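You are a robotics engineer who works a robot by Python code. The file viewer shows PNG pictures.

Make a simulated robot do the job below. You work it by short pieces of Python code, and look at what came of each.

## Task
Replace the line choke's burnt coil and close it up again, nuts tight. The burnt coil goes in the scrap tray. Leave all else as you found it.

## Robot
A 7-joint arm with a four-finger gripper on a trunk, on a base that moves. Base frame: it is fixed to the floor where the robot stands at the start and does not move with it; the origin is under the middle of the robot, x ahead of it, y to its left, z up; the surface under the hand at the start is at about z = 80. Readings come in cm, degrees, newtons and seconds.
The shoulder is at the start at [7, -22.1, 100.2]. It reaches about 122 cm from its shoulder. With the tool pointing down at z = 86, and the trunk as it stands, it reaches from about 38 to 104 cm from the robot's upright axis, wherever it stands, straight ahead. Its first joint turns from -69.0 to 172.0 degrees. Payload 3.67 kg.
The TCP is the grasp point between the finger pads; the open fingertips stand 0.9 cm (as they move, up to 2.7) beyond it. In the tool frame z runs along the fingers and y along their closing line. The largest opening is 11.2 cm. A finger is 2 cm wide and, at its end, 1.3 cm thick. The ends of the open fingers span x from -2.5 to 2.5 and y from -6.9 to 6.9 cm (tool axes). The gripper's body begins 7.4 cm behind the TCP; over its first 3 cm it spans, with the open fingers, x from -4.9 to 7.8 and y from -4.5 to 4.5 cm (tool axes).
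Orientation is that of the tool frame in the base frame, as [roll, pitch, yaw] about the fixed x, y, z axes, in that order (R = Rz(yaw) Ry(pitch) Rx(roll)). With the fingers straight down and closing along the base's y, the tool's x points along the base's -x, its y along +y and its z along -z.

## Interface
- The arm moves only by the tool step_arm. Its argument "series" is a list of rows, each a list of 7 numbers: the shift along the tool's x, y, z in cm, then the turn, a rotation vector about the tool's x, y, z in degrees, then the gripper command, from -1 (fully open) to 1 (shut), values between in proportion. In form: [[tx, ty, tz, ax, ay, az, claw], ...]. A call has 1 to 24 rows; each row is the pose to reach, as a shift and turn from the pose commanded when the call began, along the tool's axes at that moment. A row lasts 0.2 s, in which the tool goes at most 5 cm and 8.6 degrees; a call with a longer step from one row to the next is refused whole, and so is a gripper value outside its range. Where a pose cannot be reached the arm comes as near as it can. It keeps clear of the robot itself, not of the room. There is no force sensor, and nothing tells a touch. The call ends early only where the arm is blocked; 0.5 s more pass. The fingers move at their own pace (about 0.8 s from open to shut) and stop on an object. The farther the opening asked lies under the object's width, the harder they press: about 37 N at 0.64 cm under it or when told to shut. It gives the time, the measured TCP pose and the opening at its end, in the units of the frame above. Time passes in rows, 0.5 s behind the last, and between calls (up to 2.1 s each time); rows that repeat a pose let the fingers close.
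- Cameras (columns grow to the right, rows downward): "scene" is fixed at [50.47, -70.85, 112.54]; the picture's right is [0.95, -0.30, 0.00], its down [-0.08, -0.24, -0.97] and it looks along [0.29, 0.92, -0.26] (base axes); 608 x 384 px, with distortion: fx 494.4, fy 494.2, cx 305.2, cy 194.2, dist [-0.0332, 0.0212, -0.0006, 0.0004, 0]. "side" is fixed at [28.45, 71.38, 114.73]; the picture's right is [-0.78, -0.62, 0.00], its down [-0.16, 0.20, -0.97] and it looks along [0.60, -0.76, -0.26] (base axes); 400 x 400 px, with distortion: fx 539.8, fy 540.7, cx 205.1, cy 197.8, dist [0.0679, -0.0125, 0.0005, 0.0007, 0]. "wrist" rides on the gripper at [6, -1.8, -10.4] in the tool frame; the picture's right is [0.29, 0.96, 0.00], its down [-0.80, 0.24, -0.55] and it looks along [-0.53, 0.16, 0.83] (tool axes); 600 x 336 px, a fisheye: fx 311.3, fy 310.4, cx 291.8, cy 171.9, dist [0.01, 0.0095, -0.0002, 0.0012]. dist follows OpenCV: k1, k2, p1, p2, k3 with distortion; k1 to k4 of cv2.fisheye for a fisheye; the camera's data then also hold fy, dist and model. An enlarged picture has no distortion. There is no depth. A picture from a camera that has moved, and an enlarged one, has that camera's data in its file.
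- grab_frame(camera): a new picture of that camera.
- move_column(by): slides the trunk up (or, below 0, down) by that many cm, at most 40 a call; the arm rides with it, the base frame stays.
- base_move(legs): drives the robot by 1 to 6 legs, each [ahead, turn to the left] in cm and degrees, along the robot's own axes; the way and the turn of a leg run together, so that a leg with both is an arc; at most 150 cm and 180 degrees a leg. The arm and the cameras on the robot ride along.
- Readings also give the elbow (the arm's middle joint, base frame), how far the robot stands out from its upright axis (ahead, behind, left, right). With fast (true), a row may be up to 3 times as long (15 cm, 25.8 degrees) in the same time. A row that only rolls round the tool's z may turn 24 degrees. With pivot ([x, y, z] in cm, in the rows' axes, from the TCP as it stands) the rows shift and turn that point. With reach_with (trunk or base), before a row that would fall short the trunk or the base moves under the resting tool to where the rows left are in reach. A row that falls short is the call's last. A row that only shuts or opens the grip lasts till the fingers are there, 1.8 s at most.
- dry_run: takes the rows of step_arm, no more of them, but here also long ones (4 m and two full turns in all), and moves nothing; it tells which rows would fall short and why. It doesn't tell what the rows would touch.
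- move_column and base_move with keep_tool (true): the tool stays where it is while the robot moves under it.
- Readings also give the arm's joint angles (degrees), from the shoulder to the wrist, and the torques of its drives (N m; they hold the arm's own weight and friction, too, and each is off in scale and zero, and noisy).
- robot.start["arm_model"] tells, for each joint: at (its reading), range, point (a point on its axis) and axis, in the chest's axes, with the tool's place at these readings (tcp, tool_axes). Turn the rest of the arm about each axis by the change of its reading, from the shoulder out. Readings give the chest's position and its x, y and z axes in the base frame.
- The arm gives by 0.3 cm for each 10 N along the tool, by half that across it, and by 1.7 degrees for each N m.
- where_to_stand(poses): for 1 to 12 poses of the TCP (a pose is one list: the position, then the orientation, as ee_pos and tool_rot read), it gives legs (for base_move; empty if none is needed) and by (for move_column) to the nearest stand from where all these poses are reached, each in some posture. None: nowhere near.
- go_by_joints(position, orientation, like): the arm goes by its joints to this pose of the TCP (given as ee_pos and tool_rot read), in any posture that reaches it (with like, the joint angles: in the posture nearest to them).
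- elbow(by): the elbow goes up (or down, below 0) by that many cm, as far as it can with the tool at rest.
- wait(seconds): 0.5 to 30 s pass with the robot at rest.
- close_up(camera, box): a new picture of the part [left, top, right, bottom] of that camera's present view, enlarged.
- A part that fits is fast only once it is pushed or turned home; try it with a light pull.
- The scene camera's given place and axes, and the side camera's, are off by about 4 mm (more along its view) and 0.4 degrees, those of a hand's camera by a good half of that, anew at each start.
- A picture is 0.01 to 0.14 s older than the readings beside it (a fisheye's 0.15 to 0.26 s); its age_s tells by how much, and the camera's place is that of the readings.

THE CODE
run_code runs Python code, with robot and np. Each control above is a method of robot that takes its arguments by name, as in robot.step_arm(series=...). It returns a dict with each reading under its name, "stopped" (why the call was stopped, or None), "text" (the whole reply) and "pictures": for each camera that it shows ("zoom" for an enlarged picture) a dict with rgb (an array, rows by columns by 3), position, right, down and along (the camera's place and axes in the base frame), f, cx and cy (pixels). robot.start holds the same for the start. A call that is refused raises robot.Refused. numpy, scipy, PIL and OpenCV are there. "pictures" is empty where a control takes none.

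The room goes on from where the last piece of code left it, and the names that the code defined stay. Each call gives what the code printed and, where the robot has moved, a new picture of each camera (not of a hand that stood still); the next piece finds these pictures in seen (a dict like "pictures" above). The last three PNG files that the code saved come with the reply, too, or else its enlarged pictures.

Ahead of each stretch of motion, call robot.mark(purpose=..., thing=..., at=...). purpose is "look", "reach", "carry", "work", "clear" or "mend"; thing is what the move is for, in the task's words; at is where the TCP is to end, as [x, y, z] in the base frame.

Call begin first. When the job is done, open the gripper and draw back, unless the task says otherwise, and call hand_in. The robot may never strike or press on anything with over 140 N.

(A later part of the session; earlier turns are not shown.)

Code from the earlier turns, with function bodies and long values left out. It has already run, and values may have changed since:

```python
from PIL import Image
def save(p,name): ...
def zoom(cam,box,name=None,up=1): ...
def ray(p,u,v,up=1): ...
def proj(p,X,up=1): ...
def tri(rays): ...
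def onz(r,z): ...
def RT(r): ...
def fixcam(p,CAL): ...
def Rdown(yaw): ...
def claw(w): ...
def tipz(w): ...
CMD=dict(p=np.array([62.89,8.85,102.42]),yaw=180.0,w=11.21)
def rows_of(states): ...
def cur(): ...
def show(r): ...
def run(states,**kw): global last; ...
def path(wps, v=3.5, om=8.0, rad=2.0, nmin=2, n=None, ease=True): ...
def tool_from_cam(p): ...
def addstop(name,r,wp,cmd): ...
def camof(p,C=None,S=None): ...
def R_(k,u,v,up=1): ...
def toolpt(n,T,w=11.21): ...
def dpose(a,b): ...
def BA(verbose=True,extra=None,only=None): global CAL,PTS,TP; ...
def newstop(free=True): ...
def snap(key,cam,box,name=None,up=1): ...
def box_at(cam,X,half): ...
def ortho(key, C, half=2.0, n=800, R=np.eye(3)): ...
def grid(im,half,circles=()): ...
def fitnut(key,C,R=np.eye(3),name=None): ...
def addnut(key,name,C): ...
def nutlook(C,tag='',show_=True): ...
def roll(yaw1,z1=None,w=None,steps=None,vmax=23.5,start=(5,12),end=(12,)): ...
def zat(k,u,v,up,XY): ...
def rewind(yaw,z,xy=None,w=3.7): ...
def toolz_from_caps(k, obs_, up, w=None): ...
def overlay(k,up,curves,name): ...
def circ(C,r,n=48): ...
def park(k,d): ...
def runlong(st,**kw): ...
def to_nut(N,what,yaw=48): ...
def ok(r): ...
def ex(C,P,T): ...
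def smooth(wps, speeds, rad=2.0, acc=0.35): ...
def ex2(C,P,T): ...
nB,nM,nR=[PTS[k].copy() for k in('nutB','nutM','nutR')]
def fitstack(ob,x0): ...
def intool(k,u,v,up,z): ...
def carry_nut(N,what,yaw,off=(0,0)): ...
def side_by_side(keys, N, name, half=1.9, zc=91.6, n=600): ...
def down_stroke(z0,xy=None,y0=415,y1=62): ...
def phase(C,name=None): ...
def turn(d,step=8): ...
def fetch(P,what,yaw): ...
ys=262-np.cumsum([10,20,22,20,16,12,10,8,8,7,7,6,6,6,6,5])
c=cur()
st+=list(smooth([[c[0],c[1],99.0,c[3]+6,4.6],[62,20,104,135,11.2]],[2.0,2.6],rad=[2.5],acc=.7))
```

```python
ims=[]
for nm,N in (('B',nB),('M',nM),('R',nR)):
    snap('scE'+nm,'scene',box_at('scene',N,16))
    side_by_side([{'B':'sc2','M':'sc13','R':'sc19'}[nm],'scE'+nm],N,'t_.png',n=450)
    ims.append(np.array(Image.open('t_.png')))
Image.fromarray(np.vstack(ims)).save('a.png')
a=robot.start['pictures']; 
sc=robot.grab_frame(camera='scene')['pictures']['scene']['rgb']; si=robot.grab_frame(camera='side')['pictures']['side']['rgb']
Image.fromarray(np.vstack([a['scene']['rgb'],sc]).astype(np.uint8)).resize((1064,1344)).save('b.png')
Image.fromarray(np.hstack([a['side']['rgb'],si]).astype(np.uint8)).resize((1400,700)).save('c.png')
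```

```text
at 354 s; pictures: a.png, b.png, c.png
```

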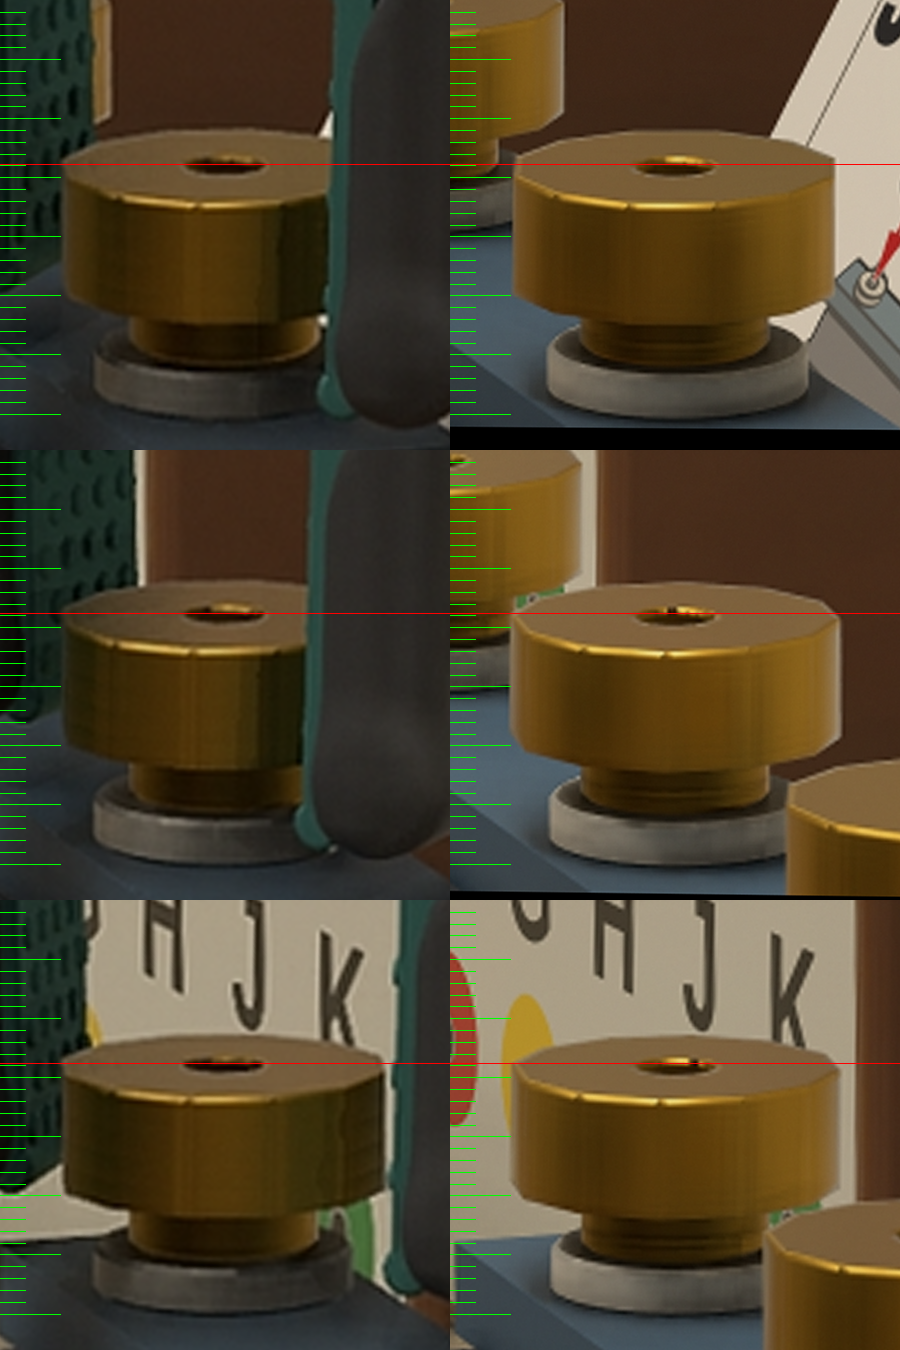

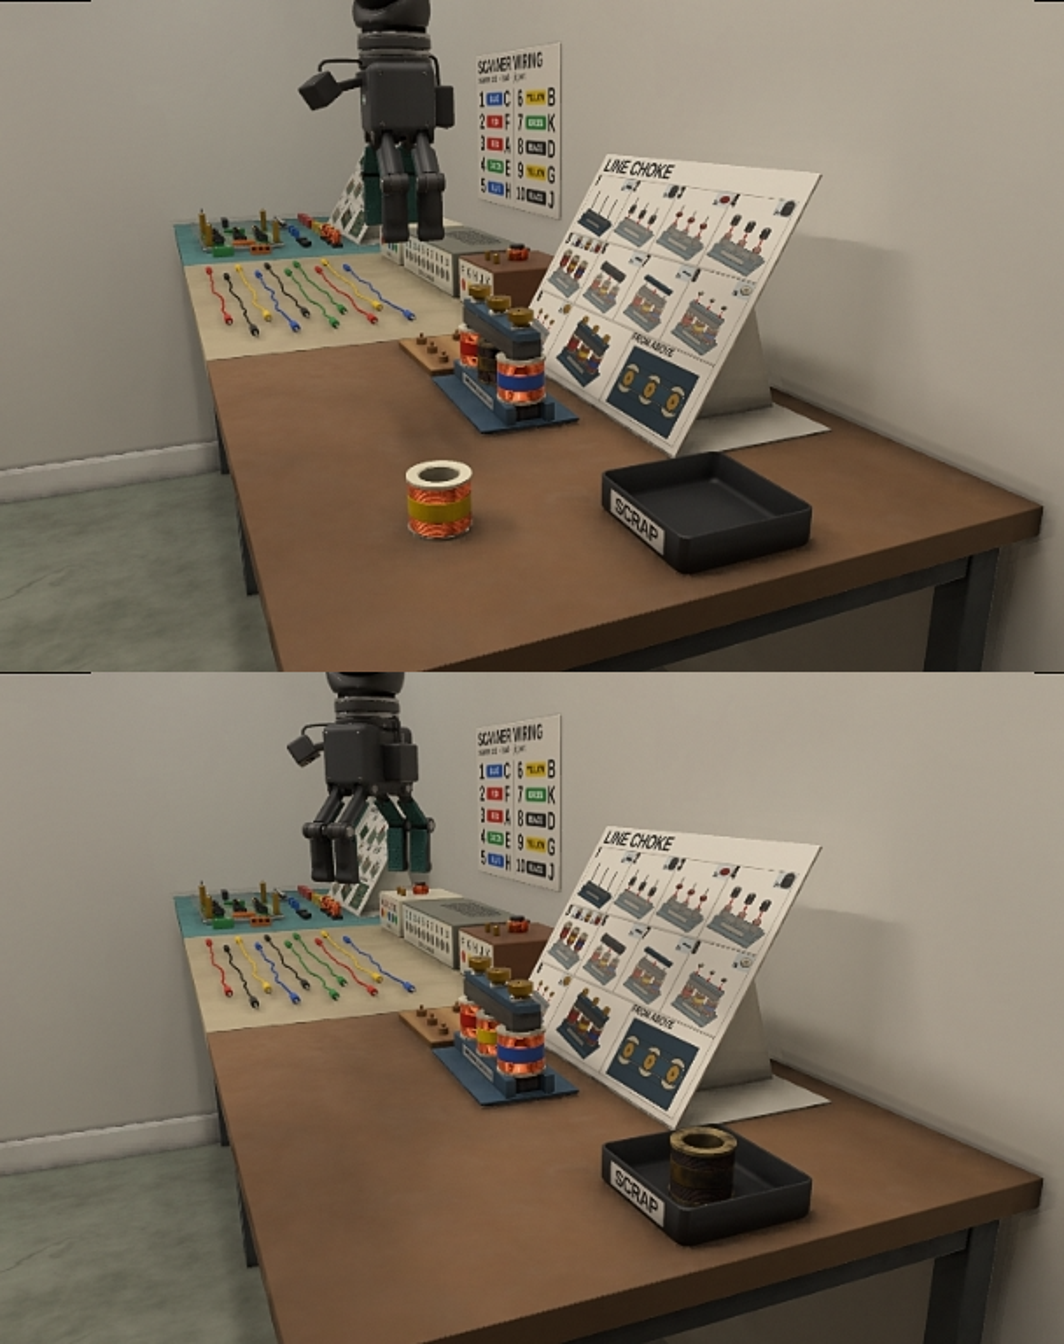

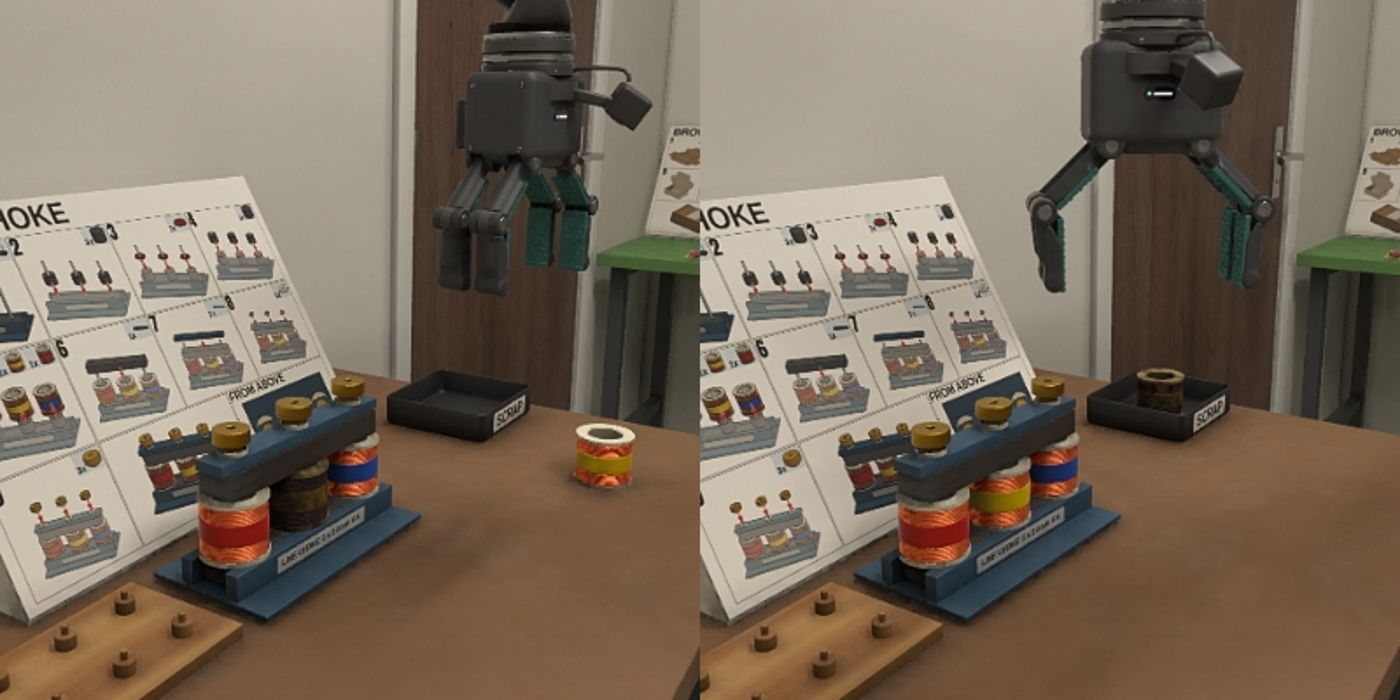

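Request:
hand_in()

```text
Handed in.
```

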